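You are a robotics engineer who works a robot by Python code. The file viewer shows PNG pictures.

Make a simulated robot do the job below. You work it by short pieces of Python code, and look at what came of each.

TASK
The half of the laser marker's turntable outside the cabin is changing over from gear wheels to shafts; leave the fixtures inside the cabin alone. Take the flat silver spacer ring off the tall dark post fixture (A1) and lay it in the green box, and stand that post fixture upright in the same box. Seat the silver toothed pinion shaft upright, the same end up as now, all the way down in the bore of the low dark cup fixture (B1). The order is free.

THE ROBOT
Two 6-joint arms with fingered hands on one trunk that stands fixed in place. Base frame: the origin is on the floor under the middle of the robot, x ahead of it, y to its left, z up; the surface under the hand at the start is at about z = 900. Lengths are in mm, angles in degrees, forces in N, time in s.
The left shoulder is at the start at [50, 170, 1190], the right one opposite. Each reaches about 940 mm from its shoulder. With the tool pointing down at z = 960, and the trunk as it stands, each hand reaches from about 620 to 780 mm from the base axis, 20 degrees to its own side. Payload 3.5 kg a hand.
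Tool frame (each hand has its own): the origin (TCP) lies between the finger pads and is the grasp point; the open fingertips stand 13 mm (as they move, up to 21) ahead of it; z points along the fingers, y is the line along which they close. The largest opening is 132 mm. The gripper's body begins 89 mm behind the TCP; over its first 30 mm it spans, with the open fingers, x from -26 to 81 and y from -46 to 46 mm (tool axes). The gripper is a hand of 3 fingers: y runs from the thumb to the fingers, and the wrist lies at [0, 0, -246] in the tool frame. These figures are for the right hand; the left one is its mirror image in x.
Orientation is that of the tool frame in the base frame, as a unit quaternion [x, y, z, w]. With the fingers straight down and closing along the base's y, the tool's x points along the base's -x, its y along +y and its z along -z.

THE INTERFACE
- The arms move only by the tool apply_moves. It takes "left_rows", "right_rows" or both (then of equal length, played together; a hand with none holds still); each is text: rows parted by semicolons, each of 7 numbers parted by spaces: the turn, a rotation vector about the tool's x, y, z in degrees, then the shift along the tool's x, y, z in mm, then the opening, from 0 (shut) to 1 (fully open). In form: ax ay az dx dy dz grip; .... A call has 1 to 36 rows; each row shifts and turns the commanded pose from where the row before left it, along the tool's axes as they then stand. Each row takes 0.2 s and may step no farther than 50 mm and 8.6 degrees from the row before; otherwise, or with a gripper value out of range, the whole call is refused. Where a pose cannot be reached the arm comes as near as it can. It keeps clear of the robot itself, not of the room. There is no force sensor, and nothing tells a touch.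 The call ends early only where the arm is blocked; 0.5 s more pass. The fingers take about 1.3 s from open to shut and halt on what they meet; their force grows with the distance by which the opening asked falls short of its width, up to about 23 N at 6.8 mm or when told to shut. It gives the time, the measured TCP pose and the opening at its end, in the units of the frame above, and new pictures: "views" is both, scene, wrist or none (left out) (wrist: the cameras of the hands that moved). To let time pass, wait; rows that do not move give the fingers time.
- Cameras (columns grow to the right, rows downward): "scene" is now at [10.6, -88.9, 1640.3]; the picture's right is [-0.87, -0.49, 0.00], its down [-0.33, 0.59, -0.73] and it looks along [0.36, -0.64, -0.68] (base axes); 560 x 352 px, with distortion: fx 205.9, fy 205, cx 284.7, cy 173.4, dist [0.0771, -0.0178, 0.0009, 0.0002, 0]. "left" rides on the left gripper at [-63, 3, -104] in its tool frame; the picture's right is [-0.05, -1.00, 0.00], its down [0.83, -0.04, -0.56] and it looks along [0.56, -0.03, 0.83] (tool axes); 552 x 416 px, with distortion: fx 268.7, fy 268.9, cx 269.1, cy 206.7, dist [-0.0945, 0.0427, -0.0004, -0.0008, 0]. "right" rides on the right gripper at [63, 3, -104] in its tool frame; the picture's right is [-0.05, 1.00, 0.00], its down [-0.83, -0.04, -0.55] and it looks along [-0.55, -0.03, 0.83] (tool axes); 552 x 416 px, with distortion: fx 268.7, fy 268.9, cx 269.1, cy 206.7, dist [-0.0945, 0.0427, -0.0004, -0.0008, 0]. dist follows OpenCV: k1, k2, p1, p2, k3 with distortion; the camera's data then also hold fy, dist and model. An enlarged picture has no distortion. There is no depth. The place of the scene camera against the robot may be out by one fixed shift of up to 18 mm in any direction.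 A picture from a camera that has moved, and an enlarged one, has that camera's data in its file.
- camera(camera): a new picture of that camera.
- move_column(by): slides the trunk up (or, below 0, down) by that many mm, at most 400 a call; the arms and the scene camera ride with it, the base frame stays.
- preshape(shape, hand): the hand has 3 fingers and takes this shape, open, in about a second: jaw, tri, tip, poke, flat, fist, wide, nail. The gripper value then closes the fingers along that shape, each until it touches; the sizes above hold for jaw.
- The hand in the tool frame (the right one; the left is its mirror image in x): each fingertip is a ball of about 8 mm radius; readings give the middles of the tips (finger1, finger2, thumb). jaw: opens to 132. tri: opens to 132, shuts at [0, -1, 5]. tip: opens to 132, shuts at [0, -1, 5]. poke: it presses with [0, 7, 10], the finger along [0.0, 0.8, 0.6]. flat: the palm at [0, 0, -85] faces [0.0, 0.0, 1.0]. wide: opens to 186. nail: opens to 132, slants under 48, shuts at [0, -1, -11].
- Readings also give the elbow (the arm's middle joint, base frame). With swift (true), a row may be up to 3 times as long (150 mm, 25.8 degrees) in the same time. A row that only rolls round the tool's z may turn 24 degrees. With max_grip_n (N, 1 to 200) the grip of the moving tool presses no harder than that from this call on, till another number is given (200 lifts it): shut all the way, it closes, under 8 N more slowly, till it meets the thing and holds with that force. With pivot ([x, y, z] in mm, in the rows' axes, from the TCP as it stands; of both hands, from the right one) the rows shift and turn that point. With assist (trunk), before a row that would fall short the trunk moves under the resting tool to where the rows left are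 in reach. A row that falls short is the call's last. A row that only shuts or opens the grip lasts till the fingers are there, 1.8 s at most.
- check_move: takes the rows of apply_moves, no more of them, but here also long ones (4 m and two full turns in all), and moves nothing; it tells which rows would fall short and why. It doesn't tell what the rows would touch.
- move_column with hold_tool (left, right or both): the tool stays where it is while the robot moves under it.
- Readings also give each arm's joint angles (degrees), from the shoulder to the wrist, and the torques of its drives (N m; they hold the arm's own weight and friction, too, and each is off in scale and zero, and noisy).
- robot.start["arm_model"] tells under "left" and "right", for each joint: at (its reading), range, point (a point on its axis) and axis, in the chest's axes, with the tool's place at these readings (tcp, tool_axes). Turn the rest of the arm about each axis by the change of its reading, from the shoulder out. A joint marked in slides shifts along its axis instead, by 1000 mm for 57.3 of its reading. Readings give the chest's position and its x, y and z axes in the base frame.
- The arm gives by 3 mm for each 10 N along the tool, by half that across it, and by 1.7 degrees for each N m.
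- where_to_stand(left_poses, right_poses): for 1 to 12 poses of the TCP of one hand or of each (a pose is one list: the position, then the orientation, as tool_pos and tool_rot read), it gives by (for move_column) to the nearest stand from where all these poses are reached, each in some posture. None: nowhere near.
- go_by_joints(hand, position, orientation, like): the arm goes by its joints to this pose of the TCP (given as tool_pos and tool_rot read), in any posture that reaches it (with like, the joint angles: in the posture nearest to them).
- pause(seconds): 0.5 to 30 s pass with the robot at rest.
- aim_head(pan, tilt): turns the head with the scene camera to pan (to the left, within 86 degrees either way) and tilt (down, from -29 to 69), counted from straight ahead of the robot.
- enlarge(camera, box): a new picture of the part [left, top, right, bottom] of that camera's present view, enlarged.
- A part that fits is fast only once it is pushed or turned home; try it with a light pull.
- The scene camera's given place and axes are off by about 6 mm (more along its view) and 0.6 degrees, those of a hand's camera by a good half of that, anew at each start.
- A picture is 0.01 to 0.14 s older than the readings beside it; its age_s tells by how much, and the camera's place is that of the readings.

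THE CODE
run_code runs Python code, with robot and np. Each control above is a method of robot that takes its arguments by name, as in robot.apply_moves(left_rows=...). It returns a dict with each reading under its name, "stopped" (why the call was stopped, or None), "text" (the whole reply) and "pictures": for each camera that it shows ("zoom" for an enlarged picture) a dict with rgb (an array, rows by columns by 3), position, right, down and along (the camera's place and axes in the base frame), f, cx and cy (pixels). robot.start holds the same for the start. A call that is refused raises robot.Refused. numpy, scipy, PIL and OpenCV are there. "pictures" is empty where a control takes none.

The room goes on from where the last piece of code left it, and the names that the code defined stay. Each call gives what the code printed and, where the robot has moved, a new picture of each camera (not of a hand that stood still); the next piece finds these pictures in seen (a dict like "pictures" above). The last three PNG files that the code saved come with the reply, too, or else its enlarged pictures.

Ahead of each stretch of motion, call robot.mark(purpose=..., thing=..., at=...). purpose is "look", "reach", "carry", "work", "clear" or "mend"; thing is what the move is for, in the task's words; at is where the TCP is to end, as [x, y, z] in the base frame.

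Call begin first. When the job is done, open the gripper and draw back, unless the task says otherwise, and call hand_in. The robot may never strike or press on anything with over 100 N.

Request:
begin()

```text
The code runs in /workdir/runs/start0.
time: 0.0
left_tool_pos: [523.1, -93.7, 1191.6]
left_tool_rot: [-0.001, 1.0, 0.001, 0.002]
left_grip_width: 132.1
left_shape: jaw
left_fingertips: [[-12.0, 73.7, 5.2], [11.2, 73.8, 4.8], [0.2, -74.9, 3.8]]
left_joint angles: [-29.1, 114.8, 0.0, 10.0, -0.1, -114.7, 119.1]
left_joint torques: [0.07, 13.97, -0.41, 9.47, 0.06, 0.18, 0.06]
left_elbow: [442.2, -48.7, 1399.3]
right_tool_pos: [439.7, -486.8, 1152.1]
right_tool_rot: [-0.001, 1.0, -0.001, 0.0]
right_grip_width: 132.1
right_shape: jaw
right_fingertips: [[11.1, 74.4, 4.1], [-11.2, 74.1, 5.5], [0.0, -75.2, 3.9]]
right_joint angles: [39.2, 112.7, 0.0, 7.0, 0.0, -112.7, -129.2]
right_joint torques: [0.01, 11.62, 0.43, 9.32, 0.07, 0.02, -0.01]
right_elbow: [365.3, -427.8, 1360.8]
trunk travel left (down, up): [-675.0, 35.0]
chest position: [1.6, -1.7, 1188.5]
chest axes: [[1.0, 0.0004, -0.0008], [-0.0004, 1.0, 0.0007], [0.0008, -0.0007, 1.0]]
head pan, tilt: [-60.7, 42.7]
at 0 s; pictures: scene, right, left
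```

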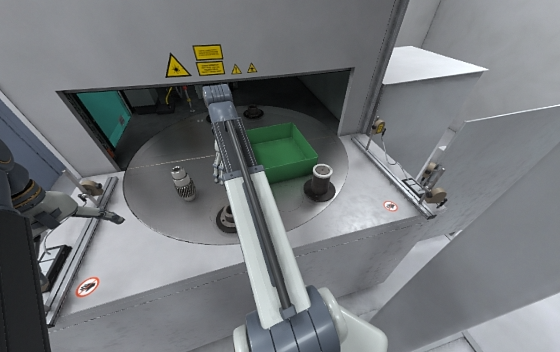

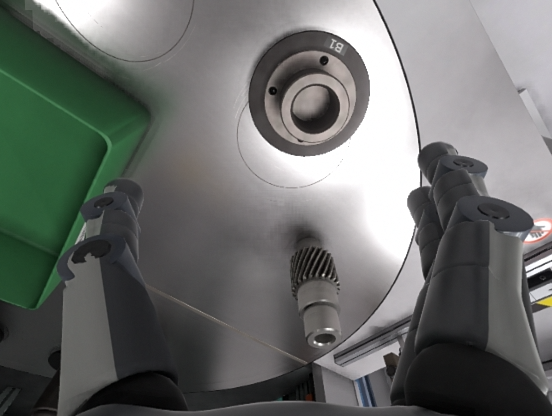

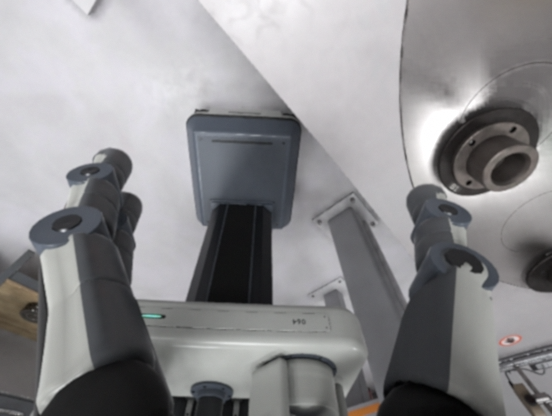

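```python
import numpy as np, cv2
from PIL import Image
np.set_printoptions(precision=3, suppress=True, linewidth=150)
S=robot.start
print(S.keys())
for k,p in S['pictures'].items():
    print(k,{a:b for a,b in p.items() if a!='rgb'})
print(S['arm_model'])
z=robot.enlarge(camera='scene',box=[140,90,360,250])
print({a:b for a,b in z['pictures']['zoom'].items() if a!='rgb'})
```

```text
dict_keys(['stopped', 'text', 'time', 'left_tool_pos', 'left_tool_rot', 'left_grip_width', 'left_shape', 'left_fingertips', 'left_joint angles', 'left_joint torques', 'left_elbow', 'right_tool_pos', 'right_tool_rot', 'right_grip_width', 'right_shape', 'right_fingertips', 'right_joint angles', 'right_joint torques', 'right_elbow', 'trunk travel left (down, up)', 'chest position', 'chest axes', 'head pan, tilt', 'pictures', 'arm_model'])
scene {'position': array([  10.6,  -88.9, 1640.3]), 'right': array([-0.872, -0.49 ,  0.   ]), 'down': array([-0.333,  0.592, -0.734]), 'along': array([ 0.36 , -0.64 , -0.679]), 'f': 205.9, 'cx': 284.7, 'cy': 173.4, 'fy': 205.0, 'dist': array([ 0.077, -0.018,  0.001,  0.   ,  0.   ]), 'model': 'radial', 'age_s': 0.054}
right {'position': array([ 375.5, -482.9, 1255.5]), 'right': array([ 0.051,  0.999, -0.001]), 'down': array([ 0.831, -0.042,  0.555]), 'along': array([ 0.554, -0.029, -0.832]), 'f': 268.7, 'cx': 269.1, 'cy': 206.7, 'fy': 268.9, 'dist': array([-0.095,  0.043, -0.   , -0.001,  0.   ]), 'model': 'radial', 'age_s': 0.022}
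left {'position': array([ 586. ,  -90. , 1294.6]), 'right': array([ 0.053, -0.999, -0.001]), 'down': array([-0.832, -0.045,  0.554]), 'along': array([-0.553, -0.029, -0.833]), 'f': 268.7, 'cx': 269.1, 'cy': 206.7, 'fy': 268.9, 'dist': array([-0.095,  0.043, -0.   , -0.001,  0.   ]), 'model': 'radial', 'age_s': 0.037}
{'left': {'at': [-29.11, 114.76, 0.0, 9.99, -0.08, -114.69, 119.11], 'range': [[-107.0, 107.0], [38.0, 138.0], [0.0, 0.0], [0.0, 16.0], [-164.0, 164.0], [-115.0, 115.0], [-172.0, 172.0]], 'point': [[49.2, 170.8, -129.3], [49.1, 170.9, 0.7], [287.0, 38.4, 126.6], [441.2, -47.4, 208.2], [441.2, -47.4, 208.2], [520.5, -91.5, 250.2], [520.6, -91.6, 185.2]], 'axis': [[-0.0008, 0.0007, 1.0], [-0.4865, -0.8737, 0.0003], [0.0, 0.0, 0.0], [0.793, -0.4415, 0.4198], [-0.793, 0.4415, -0.4198], [-0.486, -0.8739, -0.0009], [-0.0024, 0.0003, 1.0]], 'slides': [False, False, False, True, False, False, False], 'tcp': [521.1, -91.6, 3.8], 'tool_axes': [[-1.0, -0.0005, -0.0024], [-0.0005, 1.0, -0.0003], [0.0024, -0.0003, -1.0]]}, 'right': {'at': [39.18, 112.74, 0.0, 6.99, 0.0, -112.74, -129.18], 'range': [[-107.0, 107.0], [38.0, 138.0], [0.0, 0.0], [0.0, 16.0], [-164.0, 164.0], [-115.0, 115.0], [-172.0, 172.0]], 'point': [[49.2, -169.2, -129.1], [49.1, -169.1, 0.9], [263.5, -343.8, 117.2], [364.9, -426.5, 172.2], [364.9, -426.5, 172.2], [436.4, -484.7, 210.9], [436.5, -484.8, 145.9]], 'axis': [[0.0008, -0.0007, -1.0], [-0.6317, -0.7752, 0.0001], [0.0, 0.0, 0.0], [0.7147, -0.5823, 0.3875], [0.7147, -0.5823, 0.3875], [-0.6317, -0.7752, 0.0001], [0.0008, -0.0008, -1.0]], 'slides': [False, False, False, True, False, False, False], 'tcp': [436.6, -484.9, -35.4], 'tool_axes': [[-1.0, -0.0002, -0.0008], [-0.0002, 1.0, -0.0008], [0.0008, -0.0008, -1.0]]}}
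{'position': array([  10.6,  -88.9, 1640.3]), 'right': array([-0.872, -0.49 ,  0.   ]), 'down': array([-0.333,  0.592, -0.734]), 'along': array([ 0.36 , -0.64 , -0.679]), 'f': 454.4, 'cx': 352.4, 'cy': 182.4, 'age_s': 0.054}
at 0 s; pictures: 002_zoom.png
```

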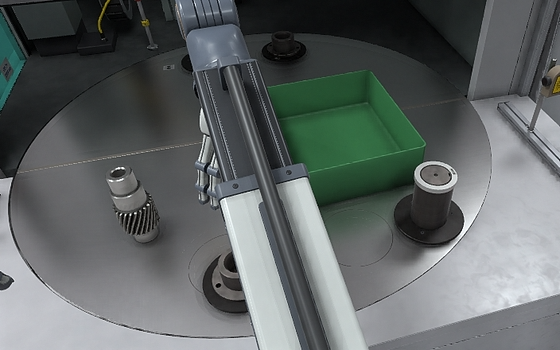

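```python
Z={}
def zoom(cam,box,name):
    z=robot.enlarge(camera=cam,box=box)['pictures']['zoom']
    Z[name]=z
    print(name,z['rgb'].shape,{a:b for a,b in z.items() if a!='rgb'})
    return z
z=zoom('scene',[285,150,365,210],'post')
z=zoom('scene',[150,155,220,210],'shaft')
z=zoom('scene',[225,110,345,190],'box')
```

```text
post (350, 560, 3) {'position': array([  10.6,  -88.9, 1640.3]), 'right': array([-0.872, -0.49 ,  0.   ]), 'down': array([-0.333,  0.592, -0.734]), 'along': array([ 0.36 , -0.64 , -0.679]), 'f': 1198.4, 'cx': 48.1, 'cy': 136.7, 'age_s': 0.054}
shaft (350, 560, 3) {'position': array([  10.6,  -88.9, 1640.3]), 'right': array([-0.872, -0.49 ,  0.   ]), 'down': array([-0.333,  0.592, -0.734]), 'along': array([ 0.36 , -0.64 , -0.679]), 'f': 1316.3, 'cx': 903.3, 'cy': 117.2, 'age_s': 0.054}
box (350, 560, 3) {'position': array([  10.6,  -88.9, 1640.3]), 'right': array([-0.872, -0.49 ,  0.   ]), 'down': array([-0.333,  0.592, -0.734]), 'along': array([ 0.36 , -0.64 , -0.679]), 'f': 902.0, 'cx': 278.7, 'cy': 277.0, 'age_s': 0.054}
at 0 s; pictures: 003_zoom.png, 004_zoom.png, 005_zoom.png
```

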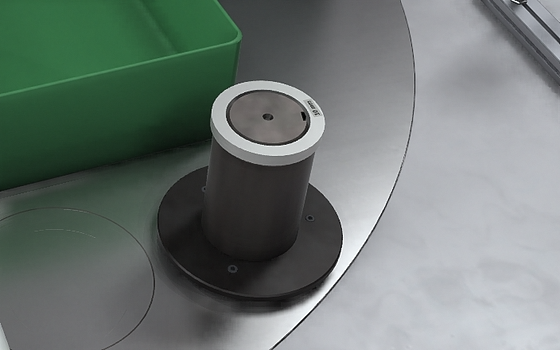

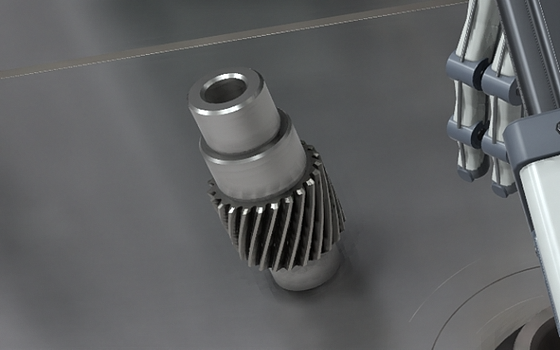

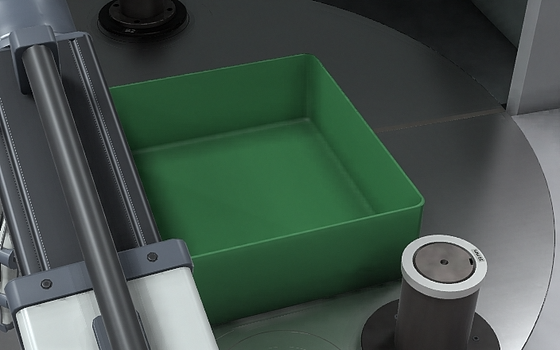

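```python
z=zoom('right',[225,20,405,165],'cupR')
z=zoom('right',[240,225,400,360],'shaftR')
z=zoom('left',[420,90,552,210],'cupL')
```

```text
cupR (417, 552, 3) {'position': array([ 375.5, -482.9, 1255.5]), 'right': array([ 0.051,  0.999, -0.001]), 'down': array([ 0.831, -0.042,  0.555]), 'along': array([ 0.554, -0.029, -0.832]), 'f': 727.0, 'cx': 144.2, 'cy': 530.2, 'age_s': 0.022}
shaftR (417, 552, 3) {'position': array([ 375.5, -482.9, 1255.5]), 'right': array([ 0.051,  0.999, -0.001]), 'down': array([ 0.831, -0.042,  0.555]), 'along': array([ 0.554, -0.029, -0.832]), 'f': 790.0, 'cx': 118.5, 'cy': -53.9, 'age_s': 0.022}
cupL (417, 552, 3) {'position': array([ 586. ,  -90. , 1294.6]), 'right': array([ 0.053, -0.999, -0.001]), 'down': array([-0.832, -0.045,  0.554]), 'along': array([-0.553, -0.029, -0.833]), 'f': 886.0, 'cx': -444.7, 'cy': 405.2, 'age_s': 0.037}
at 0 s; pictures: 006_zoom.png, 007_zoom.png, 008_zoom.png
```

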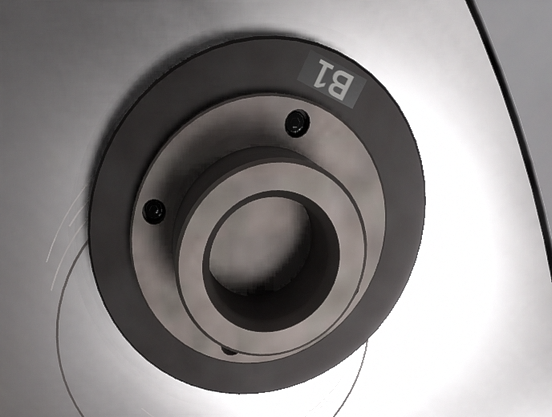

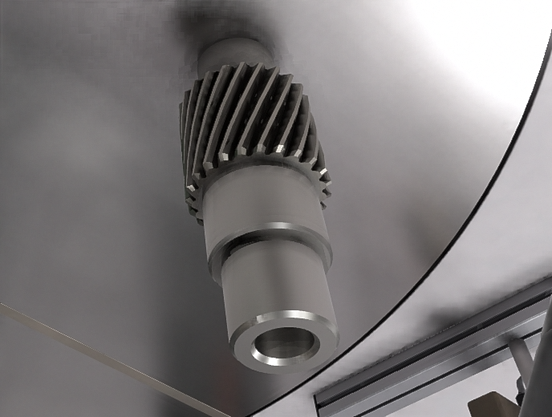

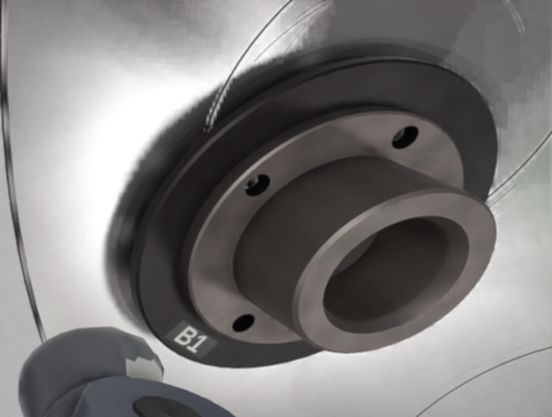

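```python
def ray(p,uv):
    u,v=uv
    if 'dist' in p and p.get('dist') is not None:
        K=np.array([[p['f'],0,p['cx']],[0,p.get('fy',p['f']),p['cy']],[0,0,1.]])
        x,y=cv2.undistortPointsIter(np.array([[[u,v]]],float),K,np.array(p['dist'],float),None,None,(3,100,1e-9)).ravel()
    else:
        x=(u-p['cx'])/p['f'];y=(v-p['cy'])/p['f']
    d=np.array(p['along'])+x*np.array(p['right'])+y*np.array(p['down'])
    return np.array(p['position'],float),d/np.linalg.norm(d)
def onz(p,uv,z):
    o,d=ray(p,uv);return o+d*(z-o[2])/d[2]
def tri(*obs):
    A=np.zeros((3,3));b=np.zeros(3);R=[]
    for p,uv in obs:
        o,d=ray(p,uv);M=np.eye(3)-np.outer(d,d);A+=M;b+=M@o;R.append((o,M))
    X=np.linalg.solve(A,b)
    return X,[round(float(np.linalg.norm(M@(X-o))),1) for o,M in R]
def proj(p,X):
    X=np.atleast_2d(X)-np.array(p['position'])
    c=np.stack([X@np.array(p['right']),X@np.array(p['down']),X@np.array(p['along'])],1)
    x=c[:,0]/c[:,2];y=c[:,1]/c[:,2]
    if 'dist' in p and p.get('dist') is not None:
        k1,k2,p1,p2,k3=p['dist'];r2=x*x+y*y;f=1+k1*r2+k2*r2*r2+k3*r2**3
        x,y=x*f+2*p1*x*y+p2*(r2+2*x*x),y*f+p1*(r2+2*y*y)+2*p2*x*y
    return np.stack([p['cx']+p['f']*x,p['cy']+p.get('fy',p['f'])*y],1)
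print('cup top',tri((Z['cupR'],(271,260)),(Z['cupL'],(396,274))))
print('cup screws',tri((Z['cupR'],(297,123)),(Z['cupL'],(257,184))),tri((Z['cupR'],(154,212)),(Z['cupL'],(404,137))))
print('B1 label',tri((Z['cupR'],(333,81)),(Z['cupL'],(190,342))))
print('shaft top',tri((Z['shaftR'],(286,344)),(Z['shaft'],(224,90))))
print('shaft bottom', onz(Z['shaftR'],(236,60),900), onz(Z['shaft'],(305,268),900))
for z in (900,1000,1020): print('post',z,onz(Z['post'],(268,117),z),onz(Z['post'],(250,232),z))
L=S['pictures']['left']
print(onz(L,(555,268),910))
for n in ['cupR','cupL','shaftR','shaft','post']:
    Image.fromarray(Z[n]['rgb']).resize((Z[n]['rgb'].shape[1]*2,Z[n]['rgb'].shape[0]*2),Image.LANCZOS).save(f'/tmp/{n}.png')
```

```text
cup top (array([ 448.036, -438.5  ,  964.606]), [1.5, 1.5])
cup screws (array([ 432.425, -425.141,  879.842]), [26.1, 26.1]) (array([ 462.634, -489.849,  871.084]), [20.2, 20.2])
B1 label (array([ 390.42 , -409.129,  918.854]), [0.5, 0.5])
shaft top (array([ 707.336, -429.227, 1071.131]), [2.0, 2.0])
shaft bottom [ 697.505 -429.294  900.   ] [ 706.69  -427.474  900.   ]
post 900 [ 238.538 -909.709  900.   ] [ 197.804 -766.898  900.   ]
post 1000 [ 207.748 -798.834 1000.   ] [ 172.516 -675.313 1000.   ]
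post 1020 [ 201.59  -776.659 1020.   ] [ 167.459 -656.997 1020.   ]
[ 205.016 -728.021  910.   ]
at 0 s; pictures: shaftR.png, shaft.png, post.png
```

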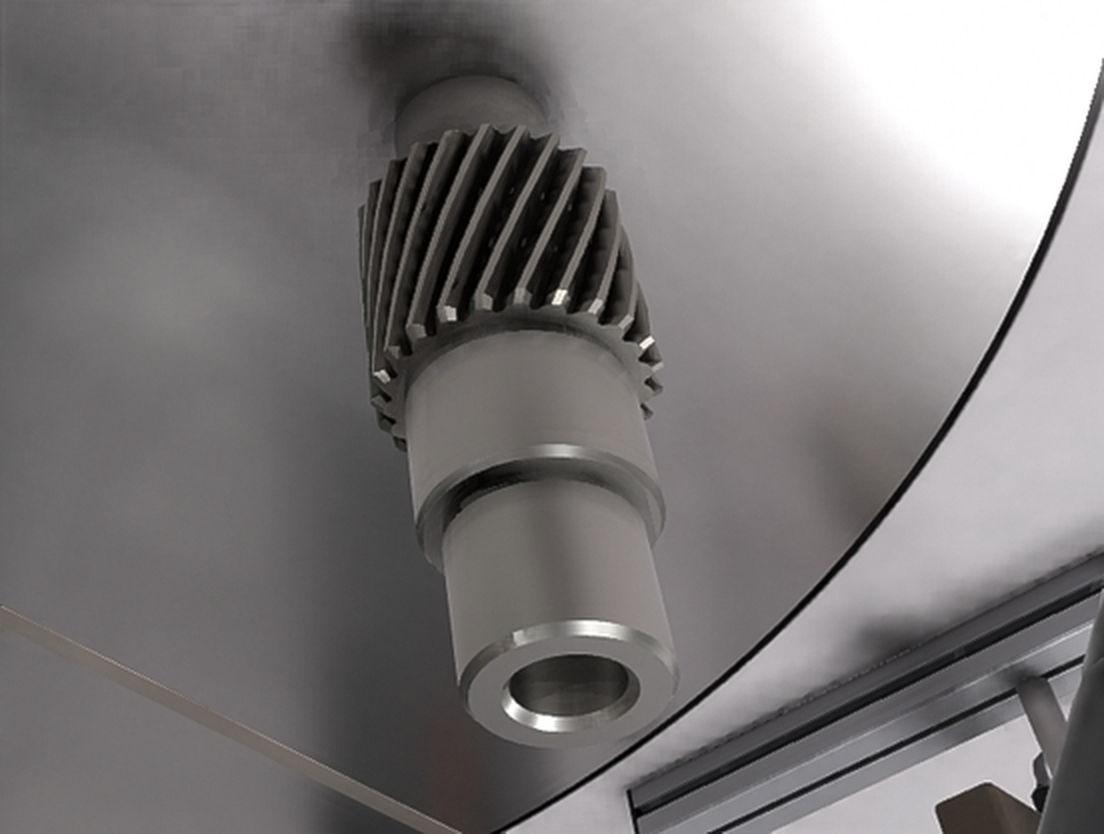

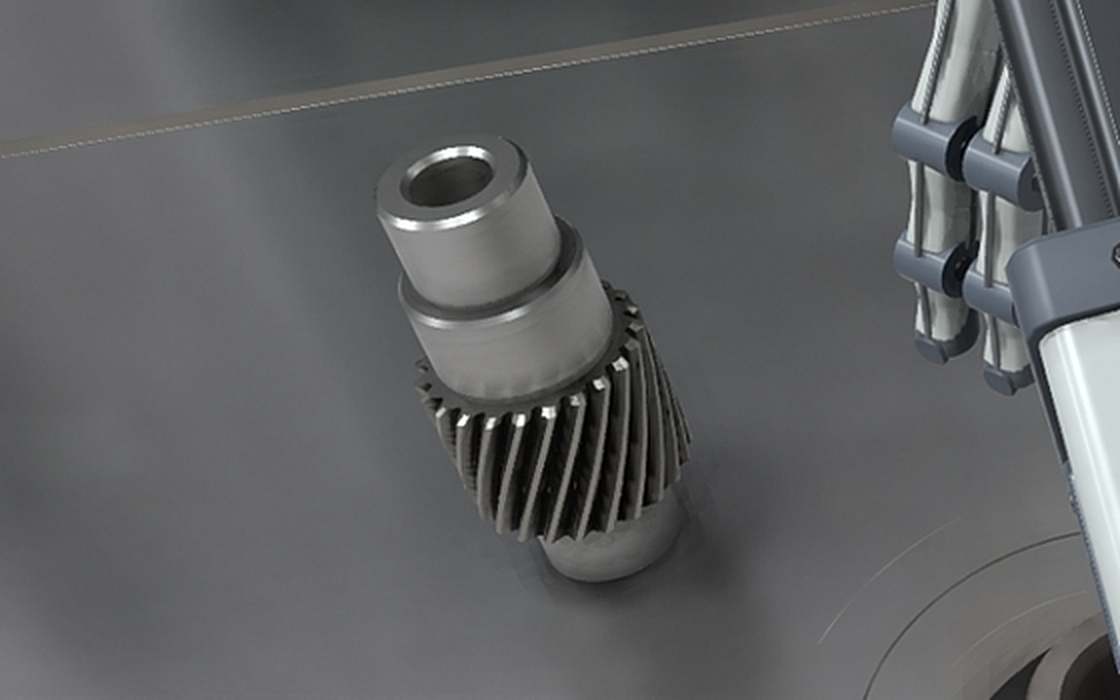

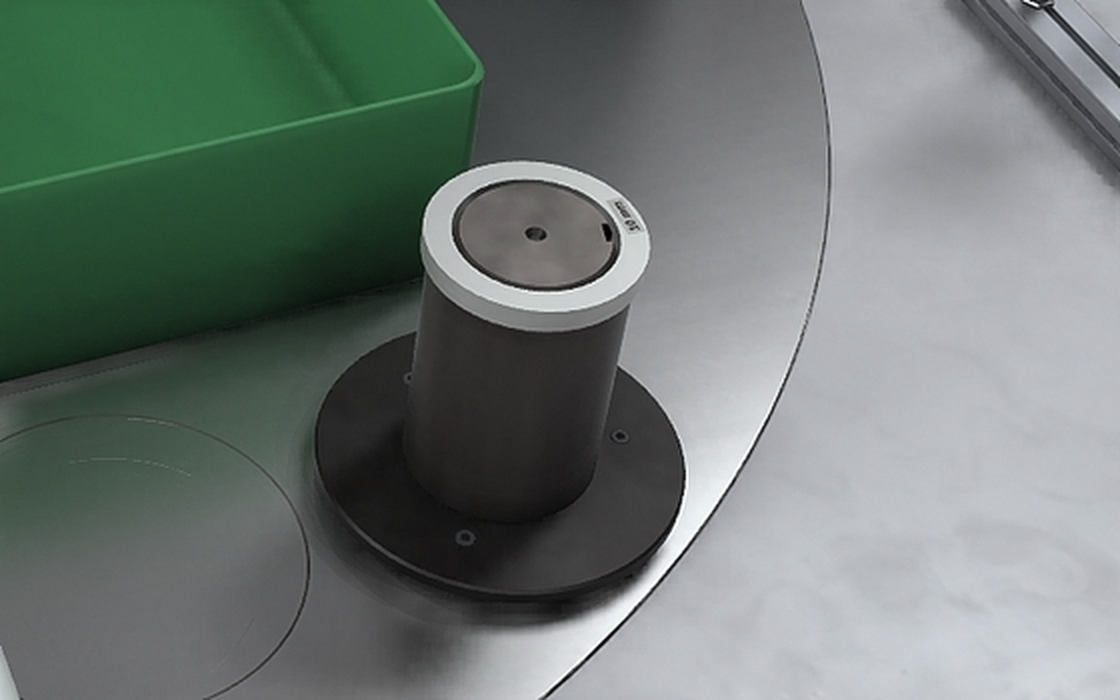

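```python
sc=S['pictures']['scene']
zA=zoom('scene',[40,0,300,200],'A')
zB=zoom('scene',[230,0,490,200],'B')
zC=zoom('scene',[0,140,280,352],'C')
```

```text
A (350, 560, 3) {'position': array([  10.6,  -88.9, 1640.3]), 'right': array([-0.872, -0.49 ,  0.   ]), 'down': array([-0.333,  0.592, -0.734]), 'along': array([ 0.36 , -0.64 , -0.679]), 'f': 371.8, 'cx': 473.0, 'cy': 301.8, 'age_s': 0.054}
B (350, 560, 3) {'position': array([  10.6,  -88.9, 1640.3]), 'right': array([-0.872, -0.49 ,  0.   ]), 'down': array([-0.333,  0.592, -0.734]), 'along': array([ 0.36 , -0.64 , -0.679]), 'f': 372.7, 'cx': 153.2, 'cy': 301.9, 'age_s': 0.054}
C (350, 560, 3) {'position': array([  10.6,  -88.9, 1640.3]), 'right': array([-0.872, -0.49 ,  0.   ]), 'down': array([-0.333,  0.592, -0.734]), 'along': array([ 0.36 , -0.64 , -0.679]), 'f': 351.9, 'cx': 469.8, 'cy': 57.2, 'age_s': 0.054}
at 0 s; pictures: 009_zoom.png, 010_zoom.png, 011_zoom.png
```

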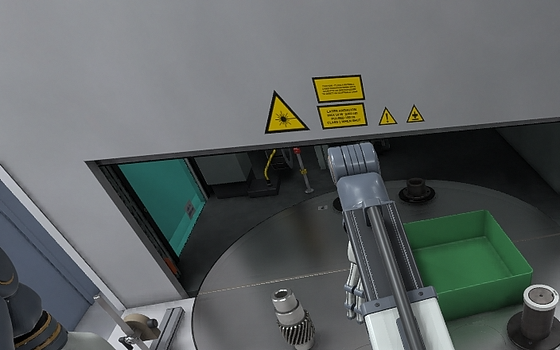

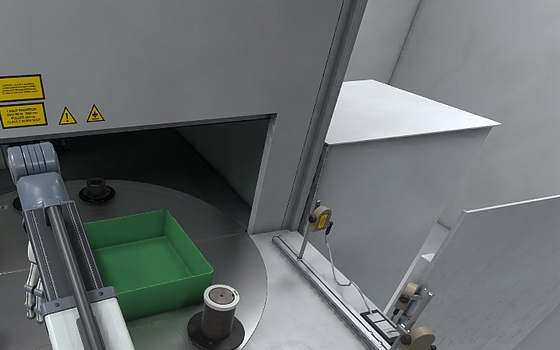

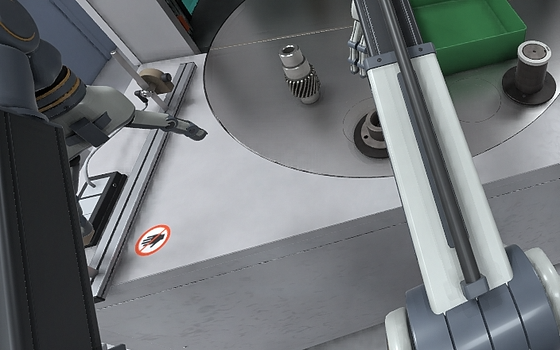

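```python
def ortho(p,z,xr,yr,s=1.0):
    xs=np.arange(xr[1],xr[0],-s);ys=np.arange(yr[1],yr[0],-s)
    XX,YY=np.meshgrid(xs,ys,indexing='ij')
    P=np.stack([XX.ravel(),YY.ravel(),np.full(XX.size,z)],1)
    uv=proj(p,P).astype(np.float32)
    im=cv2.remap(p['rgb'],uv[:,0].reshape(XX.shape),uv[:,1].reshape(XX.shape),cv2.INTER_CUBIC)
    im=np.ascontiguousarray(im)
    for x in range(int(np.ceil(xr[0]/100))*100,int(xr[1]),100):
        r=int((xr[1]-x)/s);cv2.line(im,(0,r),(12,r),(255,255,0),1);cv2.putText(im,str(x),(14,r+4),0,0.4,(255,255,0),1)
    for y in range(int(np.ceil(yr[0]/100))*100,int(yr[1]),100):
        c=int((yr[1]-y)/s);cv2.line(im,(c,0),(c,12),(255,255,0),1);cv2.putText(im,str(y),(c-15,24),0,0.4,(255,255,0),1)
    return im
Image.fromarray(ortho(sc,900,(-100,1200),(-1400,100),1.5)).save('top.png')
b=Z['box']
for z in (960,980,1000,1020):
    print(z,[onz(b,uv,z).round(0) for uv in [(313,54),(424,202),(112,88),(195,256)]])
print('bottom',onz(b,(307,118),903),onz(b,(150,149),903), onz(b,(215,323),900),onz(b,(400,280),900))
print('wall foot',onz(zB,(247,233),900),onz(zB,(283,230),900),onz(zA,(187,298),900),onz(zA,(128,309),900))
R=S['pictures']['right']
print('box in right', onz(R,(150,112),900),[onz(R,(107,137),z) for z in (900,980,1000)],[onz(R,(35,308),z) for z in (980,1000)])
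print('line',onz(R,(150,288),900),onz(R,(308,362),900))
```

```text
960 [array([  570., -1189.,   960.]), array([ 283., -934.,  960.]), array([ 776., -961.,  960.]), array([ 471., -714.,  960.])]
980 [array([  553., -1157.,   980.]), array([ 275., -909.,  980.]), array([ 753., -935.,  980.]), array([ 458., -695.,  980.])]
1000 [array([  537., -1124.,  1000.]), array([ 267., -885., 1000.]), array([ 731., -909., 1000.]), array([ 444., -677., 1000.])]
1020 [array([  520., -1092.,  1020.]), array([ 259., -860., 1020.]), array([ 708., -884., 1020.]), array([ 431., -659., 1020.])]
bottom [  535.309 -1107.608   903.   ] [ 692.071 -927.28   903.   ] [ 428.351 -682.943  900.   ] [ 272.929 -853.401  900.   ]
wall foot [  285.922 -1277.886   900.   ] [  176.69  -1362.842   900.   ] [1149.533 -384.894  900.   ] [1250.877 -273.86   900.   ]
box in right [ 454.777 -644.027  900.   ] [array([ 484.018, -715.155,  900.   ]), array([ 459.598, -662.889,  980.   ]), array([ 453.492, -649.823, 1000.   ])] [array([ 752.762, -916.3  ,  980.   ]), array([ 725.375, -884.837, 1000.   ])]
line [ 800.114 -749.854  900.   ] [1124.165 -415.482  900.   ]
at 0 s; pictures: top.png
```

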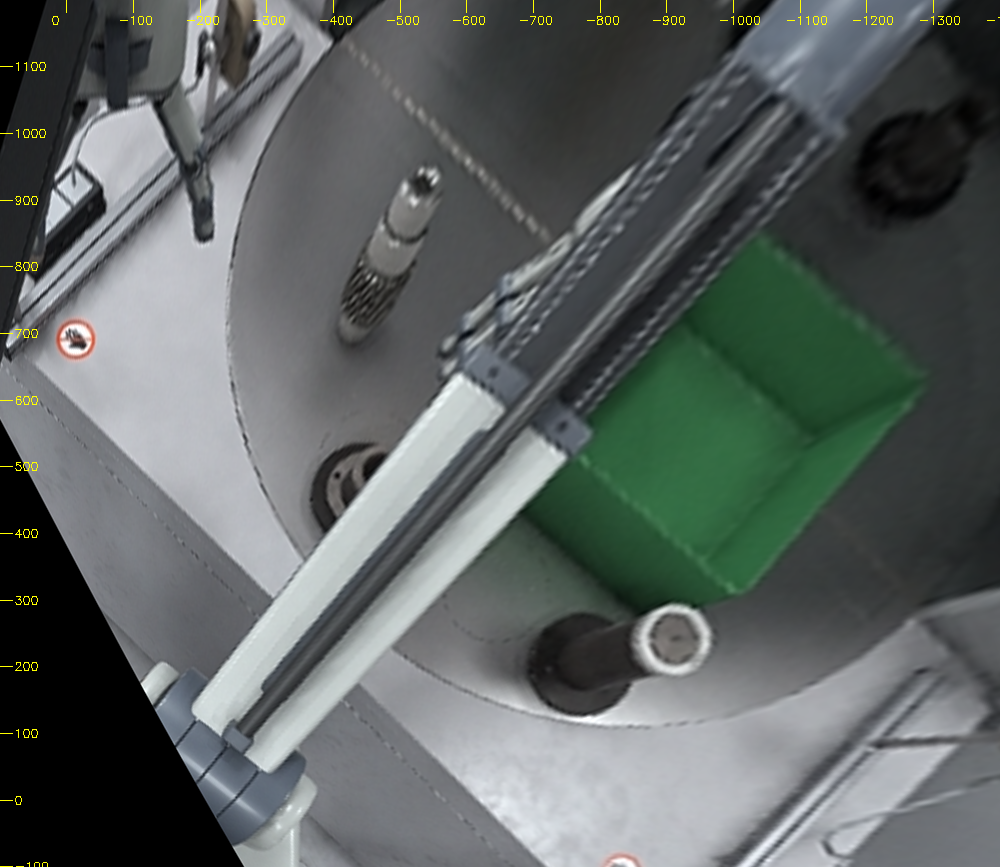

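```python
from scipy.optimize import least_squares
from scipy.ndimage import map_coordinates, gaussian_filter
from scipy.spatial.transform import Rotation as Rot
def circ(c,r,n=120,a0=0,a1=360,ax=None):
    t=np.radians(np.linspace(a0,a1,n,endpoint=(a1-a0)<360))
    if ax is None: e1=np.array([1.,0,0]);e2=np.array([0,1.,0])
    else:
        ax=np.array(ax)/np.linalg.norm(ax);e1=np.array([1.,0,0])-ax*ax[0];e1/=np.linalg.norm(e1);e2=np.cross(ax,e1)
    return np.array(c)+r*(np.outer(np.cos(t),e1)+np.outer(np.sin(t),e2))
def overlay(p,curves,fn,s=2,pts=None):
    im=cv2.resize(p['rgb'],None,fx=s,fy=s,interpolation=cv2.INTER_CUBIC)
    cols=[(255,0,0),(0,255,0),(0,160,255),(255,255,0),(255,0,255),(0,255,255)]
    for i,C in enumerate(curves):
        uv=(proj(p,C)+0.5)*s-0.5
        for q in uv:
            if np.all(np.abs(q)<5000): cv2.circle(im,(int(round(q[0])),int(round(q[1]))),1,cols[i%6],-1)
    if pts is not None:
        for q in pts: cv2.circle(im,(int(round((q[0]+.5)*s-.5)),int(round((q[1]+.5)*s-.5))),2,(255,128,0),-1)
    Image.fromarray(im).save(fn)
def edges(p,C,w=4,sign=0,thr=2.0,sig=0.8):
    g=gaussian_filter(p['rgb'].astype(float).mean(2),sig)
    uv=proj(p,C);t=np.gradient(uv,axis=0);t/=np.linalg.norm(t,axis=1)[:,None];n=np.stack([t[:,1],-t[:,0]],1)
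    s=np.arange(-w,w+.01,.25);out=[]
    for q,nn in zip(uv,n):
        P=q+np.outer(s,nn)
        if P.min()<1 or P[:,0].max()>g.shape[1]-2 or P[:,1].max()>g.shape[0]-2: continue
        v=map_coordinates(g,[P[:,1],P[:,0]],order=3,prefilter=False);d=np.gradient(v,s)
        d=np.abs(d) if sign==0 else d*sign
        i=d.argmax()
        if d[i]>thr and 0<i<len(s)-1: out.append(P[i])
    return np.array(out)
def fit_plane_circle(p,pts,z):
    X=np.array([onz(p,q,z) for q in pts])[:,:2]
    f=lambda a:np.linalg.norm(X-a[:2],axis=1)-a[2]
    c=X.mean(0);r=least_squares(f,[c[0],c[1],np.linalg.norm(X-c,axis=1).mean()],loss='soft_l1',f_scale=0.2)
    return r.x,np.median(np.abs(r.fun))
def refine(p,c,r,a0=0,a1=360,ws=(6,3,2),sign=0,thr=2.0):
    c=np.array(c,float)
    for w in ws:
        pts=edges(p,circ(c,r,120,a0,a1),w,sign,thr);a,e=fit_plane_circle(p,pts,c[2]);c[:2]=a[:2];r=a[2]
    return c,r,e,pts
pR=Z['cupR'];pL=Z['cupL']
print(fit_plane_circle(pR,[(271,189),(339,255),(262,331),(203,265),(320,205),(222,210)],964))
print(fit_plane_circle(pR,[(272,161),(366,255),(270,355),(177,265),(205,190),(340,320)],964))
print(fit_plane_circle(pR,[(270,37),(425,200),(240,393),(89,235),(140,90),(380,325)],918))
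print(fit_plane_circle(pL,[(323,306),(469,243),(430,216),(360,332),(365,245),(430,305)],964))
print(fit_plane_circle(Z['shaftR'],[(229,345),(339,338),(290,310),(285,374)],1071))
print(fit_plane_circle(Z['shaftR'],[(197,66),(208,47),(237,37),(262,44),(274,58)],901))
print(fit_plane_circle(Z['shaft'],[(271,272),(285,287),(305,290),(328,282),(340,262)],901))
```

```text
(array([ 448.015, -438.009,   26.522]), np.float64(0.1292669029376743))
(array([ 448.609, -437.655,   36.463]), np.float64(0.17500518289271838))
(array([ 448.083, -438.026,   73.099]), np.float64(0.09450176676133282))
(array([ 447.982, -440.022,   25.885]), np.float64(0.5300928551083164))
(array([ 703.773, -429.794,   23.605]), np.float64(0.506708932360965))
(array([ 702.003, -429.574,   23.259]), np.float64(0.15614363997532266))
(array([ 706.966, -429.163,   24.34 ]), np.float64(0.1756655630207753))
at 0 s; pictures: none, as the robot has not moved
```

```python
res={}
for nm,p in (('R',pR),('L',pL)):
    cs=[]
    for lab,z,r,a0,a1 in (('bore',964,26.3,0,360),('outer',964,36.4,0,360),('base',918,73,0,360),('flange',926,52.5,0,360)):
        c0=[448,-438,z] if nm=='R' else [448,-440,z]
        try:
            c,rr,e,pts=refine(p,c0,r,a0,a1,ws=(5,3,2),thr=1.0)
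            print(nm,lab,c,round(rr,2),round(e,2),len(pts));cs.append(circ(c,rr));res[nm,lab]=(c,rr,pts)
        except Exception as ex: print(ex)
    overlay(p,cs,f'cup{nm}.png')
```

```text
R bore [ 448.438 -437.945  964.   ] 26.49 0.01 120
R outer [ 448.432 -437.953  964.   ] 35.67 0.02 114
R base [ 448.052 -438.281  918.   ] 73.44 0.04 113
R flange [ 448.144 -438.197  926.   ] 54.07 0.01 120
L bore [ 447.813 -440.043  964.   ] 26.29 0.07 118
L outer [ 448.513 -438.392  964.   ] 36.83 0.09 111
L base [ 448.721 -437.948  918.   ] 72.49 0.19 89
L flange [ 447.398 -440.894  926.   ] 52.41 0.39 31
at 0 s; pictures: cupR.png, cupL.png
```

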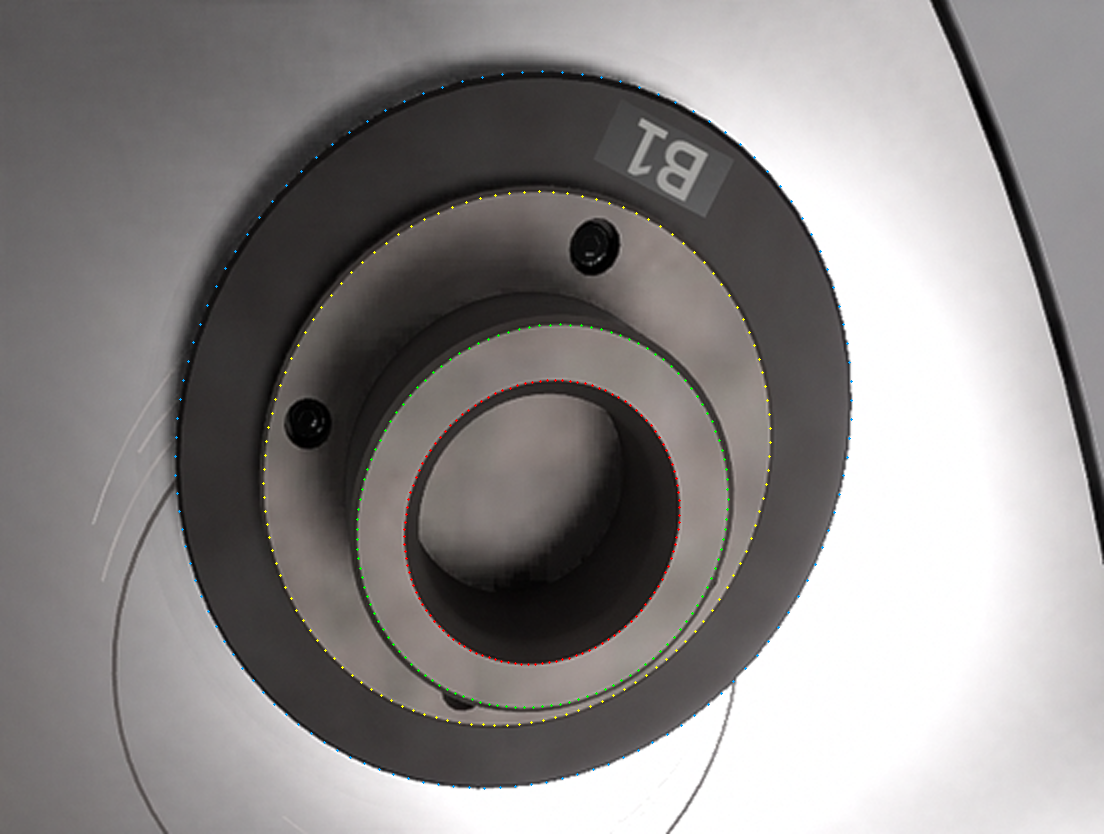

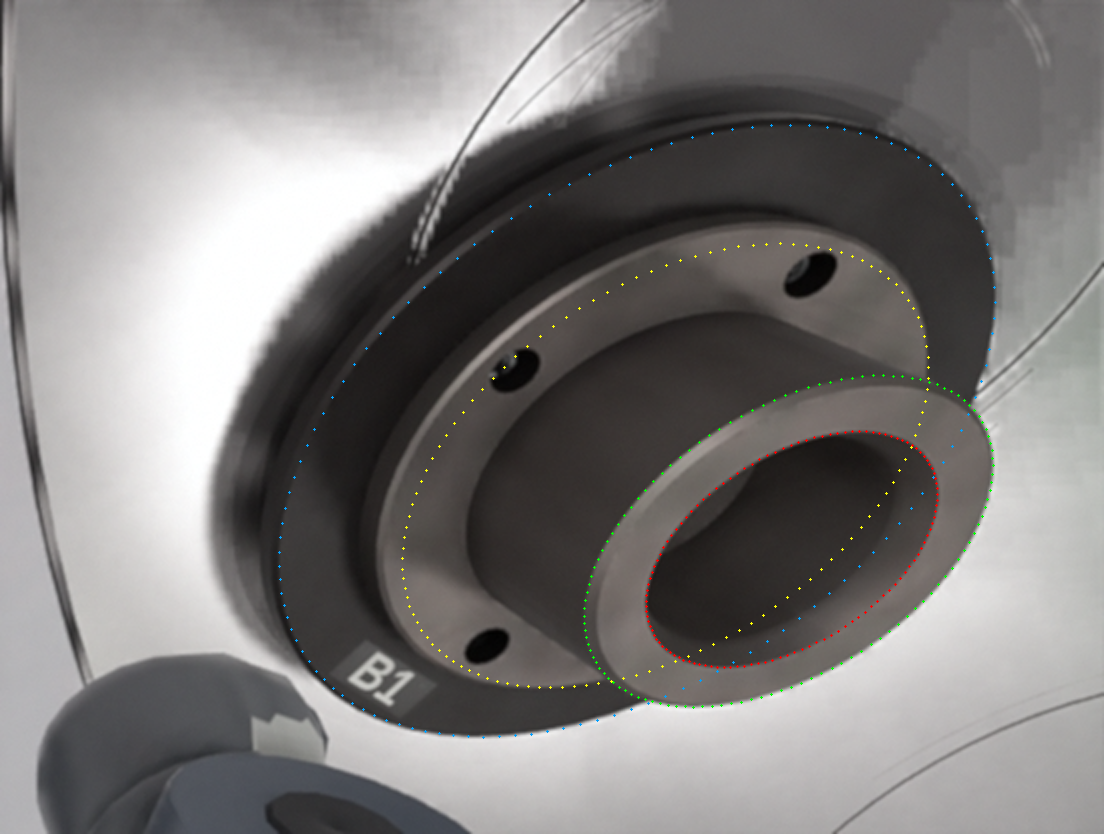

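```python
zs=zoom('right',[270,230,362,299],'shaftR1')
zs2=zoom('right',[270,285,362,354],'shaftR2')
p=Z['shaftR']
cx,cy=703,-429.7
model=[(901,23.3),(943,34),(1003,34),(1003,28),(1036,28),(1036,23.5),(1069,23.5)]
overlay(p,[circ([cx,cy,z],r) for z,r in model],'a.png')
overlay(Z['shaft'],[circ([707.5,-429,z],r) for z,r in model],'b.png')
overlay(pR,[circ([448.4,-438,z],r) for z,r in [(964,26.5),(960,24),(927,24),(920,24)]],'c.png')
```

```text
shaftR1 (417, 552, 3) {'position': array([ 375.5, -482.9, 1255.5]), 'right': array([ 0.051,  0.999, -0.001]), 'down': array([ 0.831, -0.042,  0.555]), 'along': array([ 0.554, -0.029, -0.832]), 'f': 1576.2, 'cx': -5.2, 'cy': -136.3, 'age_s': 0.022}
shaftR2 (417, 552, 3) {'position': array([ 375.5, -482.9, 1255.5]), 'right': array([ 0.051,  0.999, -0.001]), 'down': array([ 0.831, -0.042,  0.555]), 'along': array([ 0.554, -0.029, -0.832]), 'f': 1522.5, 'cx': 0.1, 'cy': -447.2, 'age_s': 0.022}
at 0 s; pictures: a.png, b.png, c.png
```

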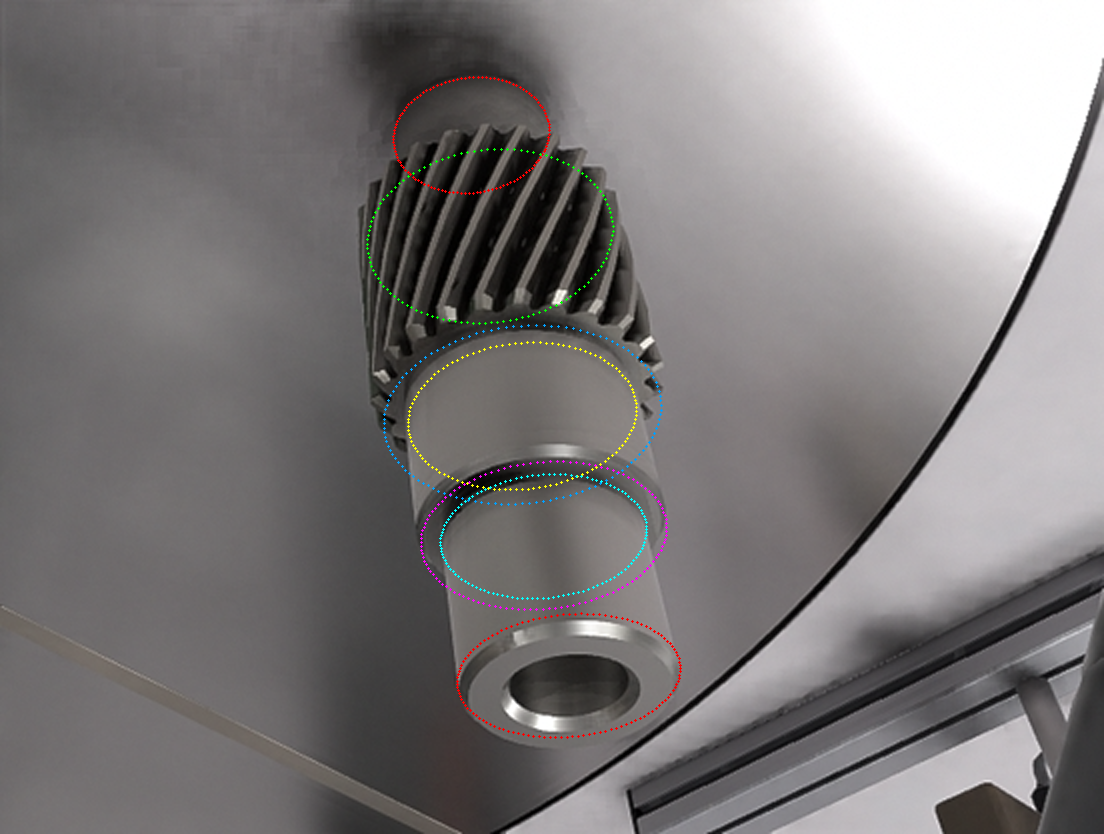

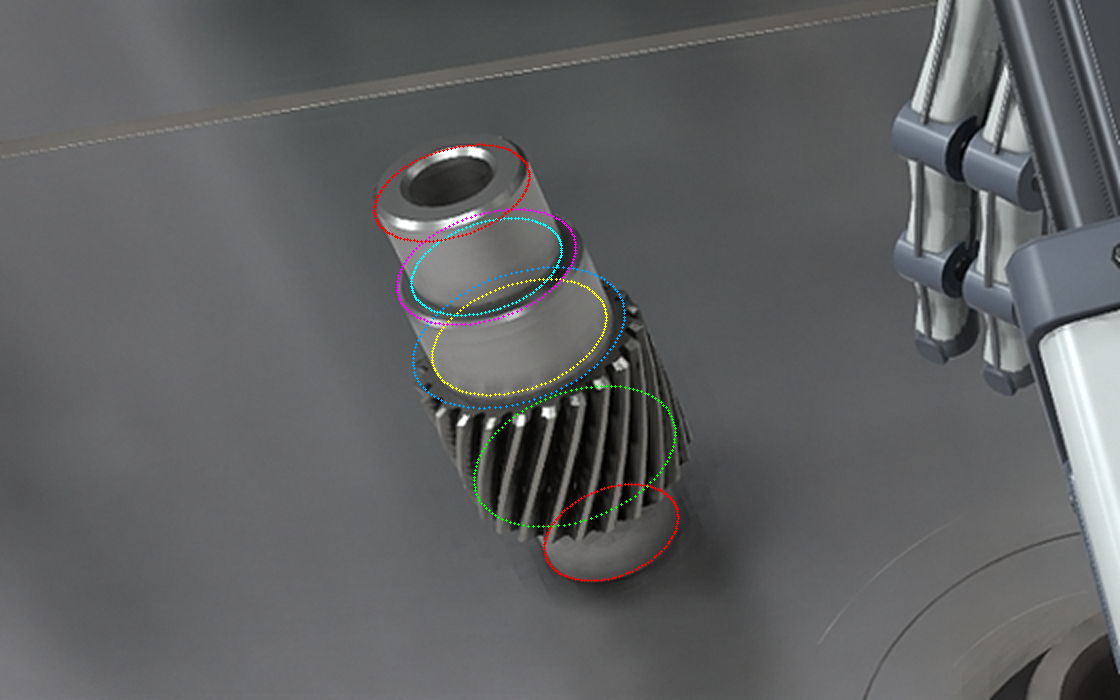

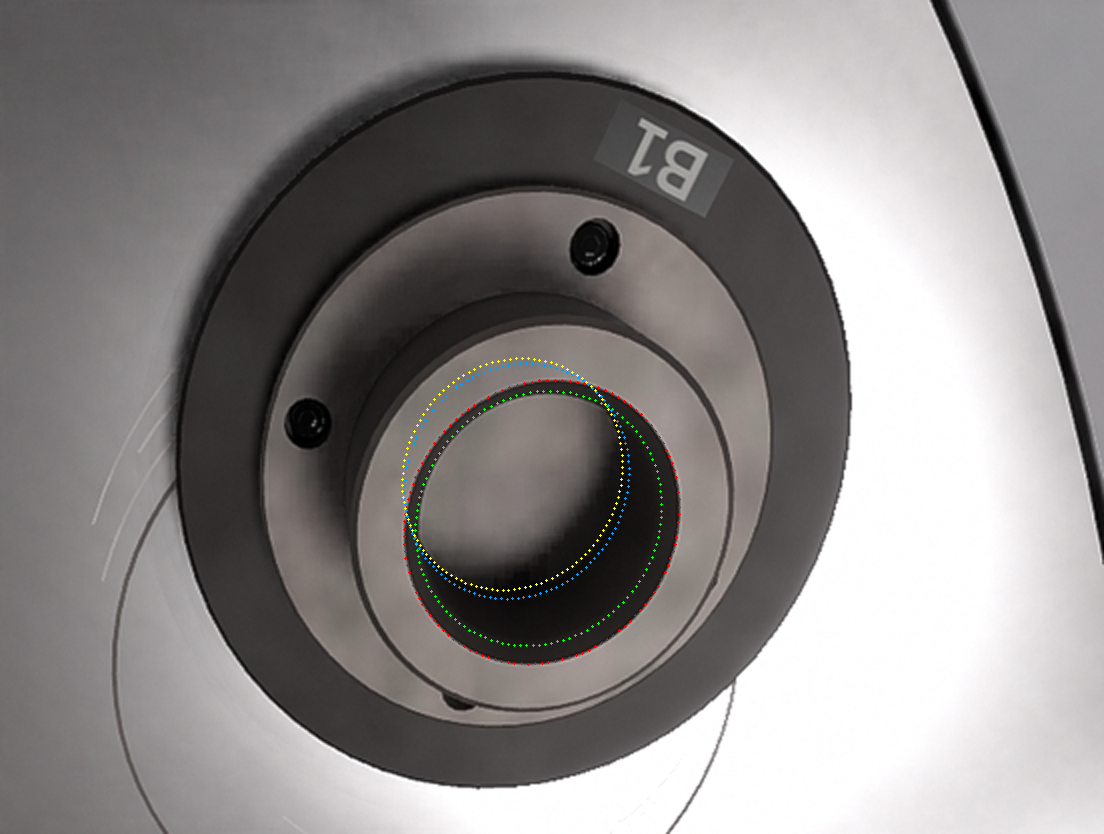

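```python
from scipy.spatial.transform import Slerp
def toolR(az,tilt):
    # fingers down, leaning outward toward azimuth az by tilt; camera on the robot's side; y level
    a=np.radians(az);t=np.radians(tilt);u=np.array([np.cos(a),np.sin(a),0])
    z=u*np.sin(t)+np.array([0,0,-np.cos(t)]);y=np.array([-np.sin(a),np.cos(a),0]);x=np.cross(y,z)
    return Rot.from_matrix(np.stack([x,y,z],1))
cmd={'p':np.array(S['right_tool_pos'],float),'R':Rot.from_quat(S['right_tool_rot']),'g':1.0}
last=S
def plan(wps,R1=None,g1=None,step=40,rstep=7,blend=40,rspan=(0,1),gspan=(0,1),ramp=2.0,start=None):
    st=start or cmd
    P=[st['p']]+[np.array(w,float) for w in wps]
    pts=[P[0]]
    for i in range(1,len(P)-1):
        a,b,c=P[i-1],P[i],P[i+1]
        la,lc=np.linalg.norm(a-b),np.linalg.norm(c-b)
        bl=blend[i-1] if hasattr(blend,'__len__') else blend
        d=min(bl,la*(0.5 if i>1 else .9),lc*(0.5 if i<len(P)-2 else .9))
        A=b+(a-b)/la*d;C=b+(c-b)/lc*d
        for t in np.linspace(0,1,15): pts.append((1-t)**2*A+2*t*(1-t)*b+t*t*C)
    pts.append(P[-1]);pts=np.array(pts)
    s=np.r_[0,np.cumsum(np.linalg.norm(np.diff(pts,axis=0),axis=1)+1e-9)];Ltot=s[-1]
    R0=st['R'];R1=R0 if R1 is None else R1;g0=st['g'];g1=g0 if g1 is None else g1
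    rv=(R0.inv()*R1).as_rotvec()
    for n in range(1,200):
        k=np.arange(n)+.5;v=np.minimum(1,np.minimum(k/ramp,(n-k)/ramp)) if ramp else np.ones(n)
        u=np.cumsum(v)/v.sum()
        fr=np.clip((u-rspan[0])/(rspan[1]-rspan[0]),0,1)
        if np.diff(np.r_[0,u]).max()*Ltot<=step and np.diff(np.r_[0,fr]).max()*np.degrees(np.linalg.norm(rv))<=rstep: break
    fg=np.clip((u-gspan[0])/(gspan[1]-gspan[0]),0,1)
    return [(np.array([np.interp(a*Ltot,s,pts[:,j]) for j in range(3)]),R0*Rot.from_rotvec(rv*b),g0+(g1-g0)*c) for a,b,c in zip(u,fr,fg)]
def endof(tr): return {'p':tr[-1][0],'R':tr[-1][1],'g':tr[-1][2]}
def rows(tr):
    p,R=cmd['p'],cmd['R'];out=[]
    for q,Q,g in tr:
        d=R.inv().apply(q-p);r=np.degrees((R.inv()*Q).as_rotvec())
        out.append(' '.join(f'{x:.3f}' for x in [*r,*d])+f' {g:.4f}');p,R=q,Q
    return '; '.join(out)
def check(tr):
    r=robot.check_move(right_rows=rows(tr));print(len(tr),'rows:',r['text']);return r
def show(r):
    p=np.array(r['right_tool_pos']);Q=Rot.from_quat(r['right_tool_rot'])
    print('t',r['time'],'stopped',r['stopped'],'pos',p,'err',p-cmd['p'],'rot err',np.degrees((Q*cmd['R'].inv()).as_rotvec()),'w',r['right_grip_width'])
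    print(' joints',r['right_joint angles'],'torq',r['right_joint torques'],'chest',r['chest position'],'tips',r['right_fingertips'])
def go(tr,**kw):
    global last
    r=robot.apply_moves(right_rows=rows(tr),**kw);cmd.update(endof(tr));last=r;show(r);return r
def pose(p,R): return [float(x) for x in p]+[float(x) for x in R.as_quat()]
Rs=toolR(0,12)
tr=plan([[640,-436,1150],[692,-430,1112]],Rs,0.65,blend=50)
check(tr)
for nm,ps in {'shaft':[pose([703,-430,1045],Rs),pose([703,-430,1100],Rs),pose([448,-438,1130],Rs),pose([448,-438,1070],Rs)],
  'ring':[pose([198,-765,1035],toolR(-70,10)),pose([198,-765,1100],toolR(-70,10)),pose([470,-765,1060],toolR(-52,10)),pose([470,-765,912],toolR(-52,10))],
  'post':[pose([198,-765,1010],toolR(-70,22)),pose([198,-765,1150],toolR(-70,22)),pose([393,-862,1150],toolR(-60,22)),pose([393,-862,1010],toolR(-60,22))]}.items():
    print(nm,robot.where_to_stand(right_poses=ps)['text'])
```

```text
9 rows: every row is in reach
right fingertips at the last pose, as now bent (base frame): [[679.0, -355.0, 1106.0], [703.0, -355.0, 1111.0], [690.0, -504.0, 1109.0]]
shaft by: None
ring by: None
post by: None
at 0 s; pictures: scene
```

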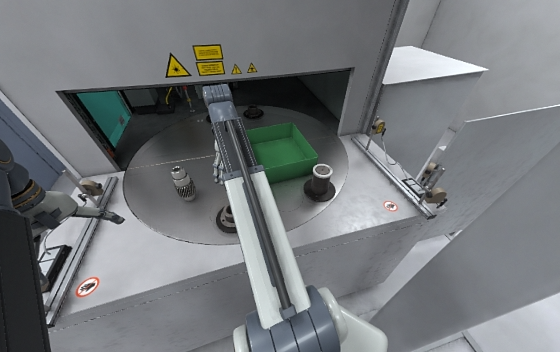

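```python
def chk(p,R):
    t=[(np.array(p,float),R,1.0)]
    r=robot.check_move(right_rows=rows(t));w=robot.where_to_stand(right_poses=[pose(p,R)])
    print(p,'|',r['text'].split('\n')[0][:300],'|',w['text'])
for p,R in [([703,-430,1045],Rs),([703,-430,1100],Rs),([448,-438,1130],Rs),([448,-438,1070],Rs),([448,-438,1070],toolR(0,0)),
   ([198,-765,1035],toolR(-70,10)),([198,-765,1100],toolR(-70,10)),([470,-765,1060],toolR(-52,10)),([470,-765,912],toolR(-52,10)),
   ([198,-765,1010],toolR(-70,22)),([198,-765,1150],toolR(-70,22)),([393,-862,1150],toolR(-60,22)),([393,-862,1010],toolR(-60,22))]:
    chk(p,R)
```

```text
[703, -430, 1045] | every row is in reach | by: None
[703, -430, 1100] | every row is in reach | by: None
[448, -438, 1130] | every row is in reach | by: 0.0
[448, -438, 1070] | every row is in reach | by: 0.0
[448, -438, 1070] | every row is in reach | by: 0.0
[198, -765, 1035] | every row is in reach | by: 0.0
[198, -765, 1100] | every row is in reach | by: 0.0
[470, -765, 1060] | every row is in reach | by: None
[470, -765, 912] | every row is in reach | by: None
[198, -765, 1010] | every row is in reach | by: 0.0
[198, -765, 1150] | every row is in reach | by: 0.0
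[393, -862, 1150] | right hand would fall short: row 1 (row 1: joint 3 at its end (1 is at the shoulder); short by 12.0 mm and 2.0 degrees; no clear posture reaches the last pose from here; it does with the tool turned by [-13.0, -7.0, 0.0] degrees about the base axes; with assist the robot looks for a place from which | by: None
[393, -862, 1010] | every row is in reach | by: None
at 0 s; pictures: scene
```

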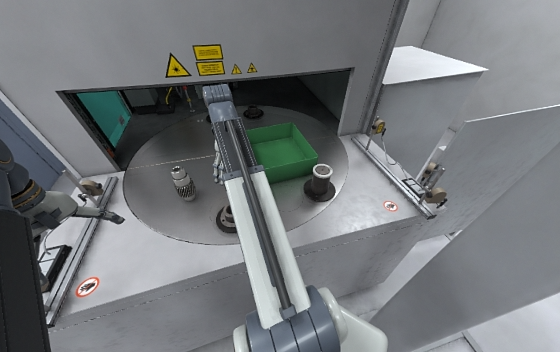

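```python
def ext(p,R,shz=1189.4):
    w=np.array(p,float)+R.apply([0,0,-246]);d=w-np.array([50.8,-170.9,shz])
    return round((np.linalg.norm(d)-420)/17.453,2), round(90+np.degrees(np.arctan2(d[2],np.hypot(d[0],d[1]))),1)
robot.mark(purpose='reach',thing='pinion shaft',at=[703,-430,1048])
tr=plan([[650,-434,1150],[698,-430,1108]],Rs,0.65,blend=60)
print([ext(p,R) for p,R,g in tr])
r=go(tr)
```

```text
[(np.float64(7.26), np.float64(112.4)), (np.float64(8.0), np.float64(111.8)), (np.float64(9.05), np.float64(111.0)), (np.float64(10.16), np.float64(110.2)), (np.float64(11.33), np.float64(109.4)), (np.float64(12.49), np.float64(108.2)), (np.float64(13.49), np.float64(106.3)), (np.float64(14.1), np.float64(104.4)), (np.float64(14.28), np.float64(103.8))]
t 3.2 stopped None pos [ 694.3 -429.5 1109.5] err [-3.7  0.5  1.5] rot err [ 0.012  0.18  -0.114] w 85.9
 joints [23.5, 104.1, 0.0, 14.1, 4.6, -93.1, -112.7] torq [-0.04, 15.65, 0.18, 5.91, 0.16, 0.1, -0.03] chest [1.9, -1.6, 1188.4] tips [[11.8, 50.8, 5.2], [-11.6, 51.0, 4.6], [0.5, -52.6, 3.5]]
at 3 s; pictures: scene, right
```

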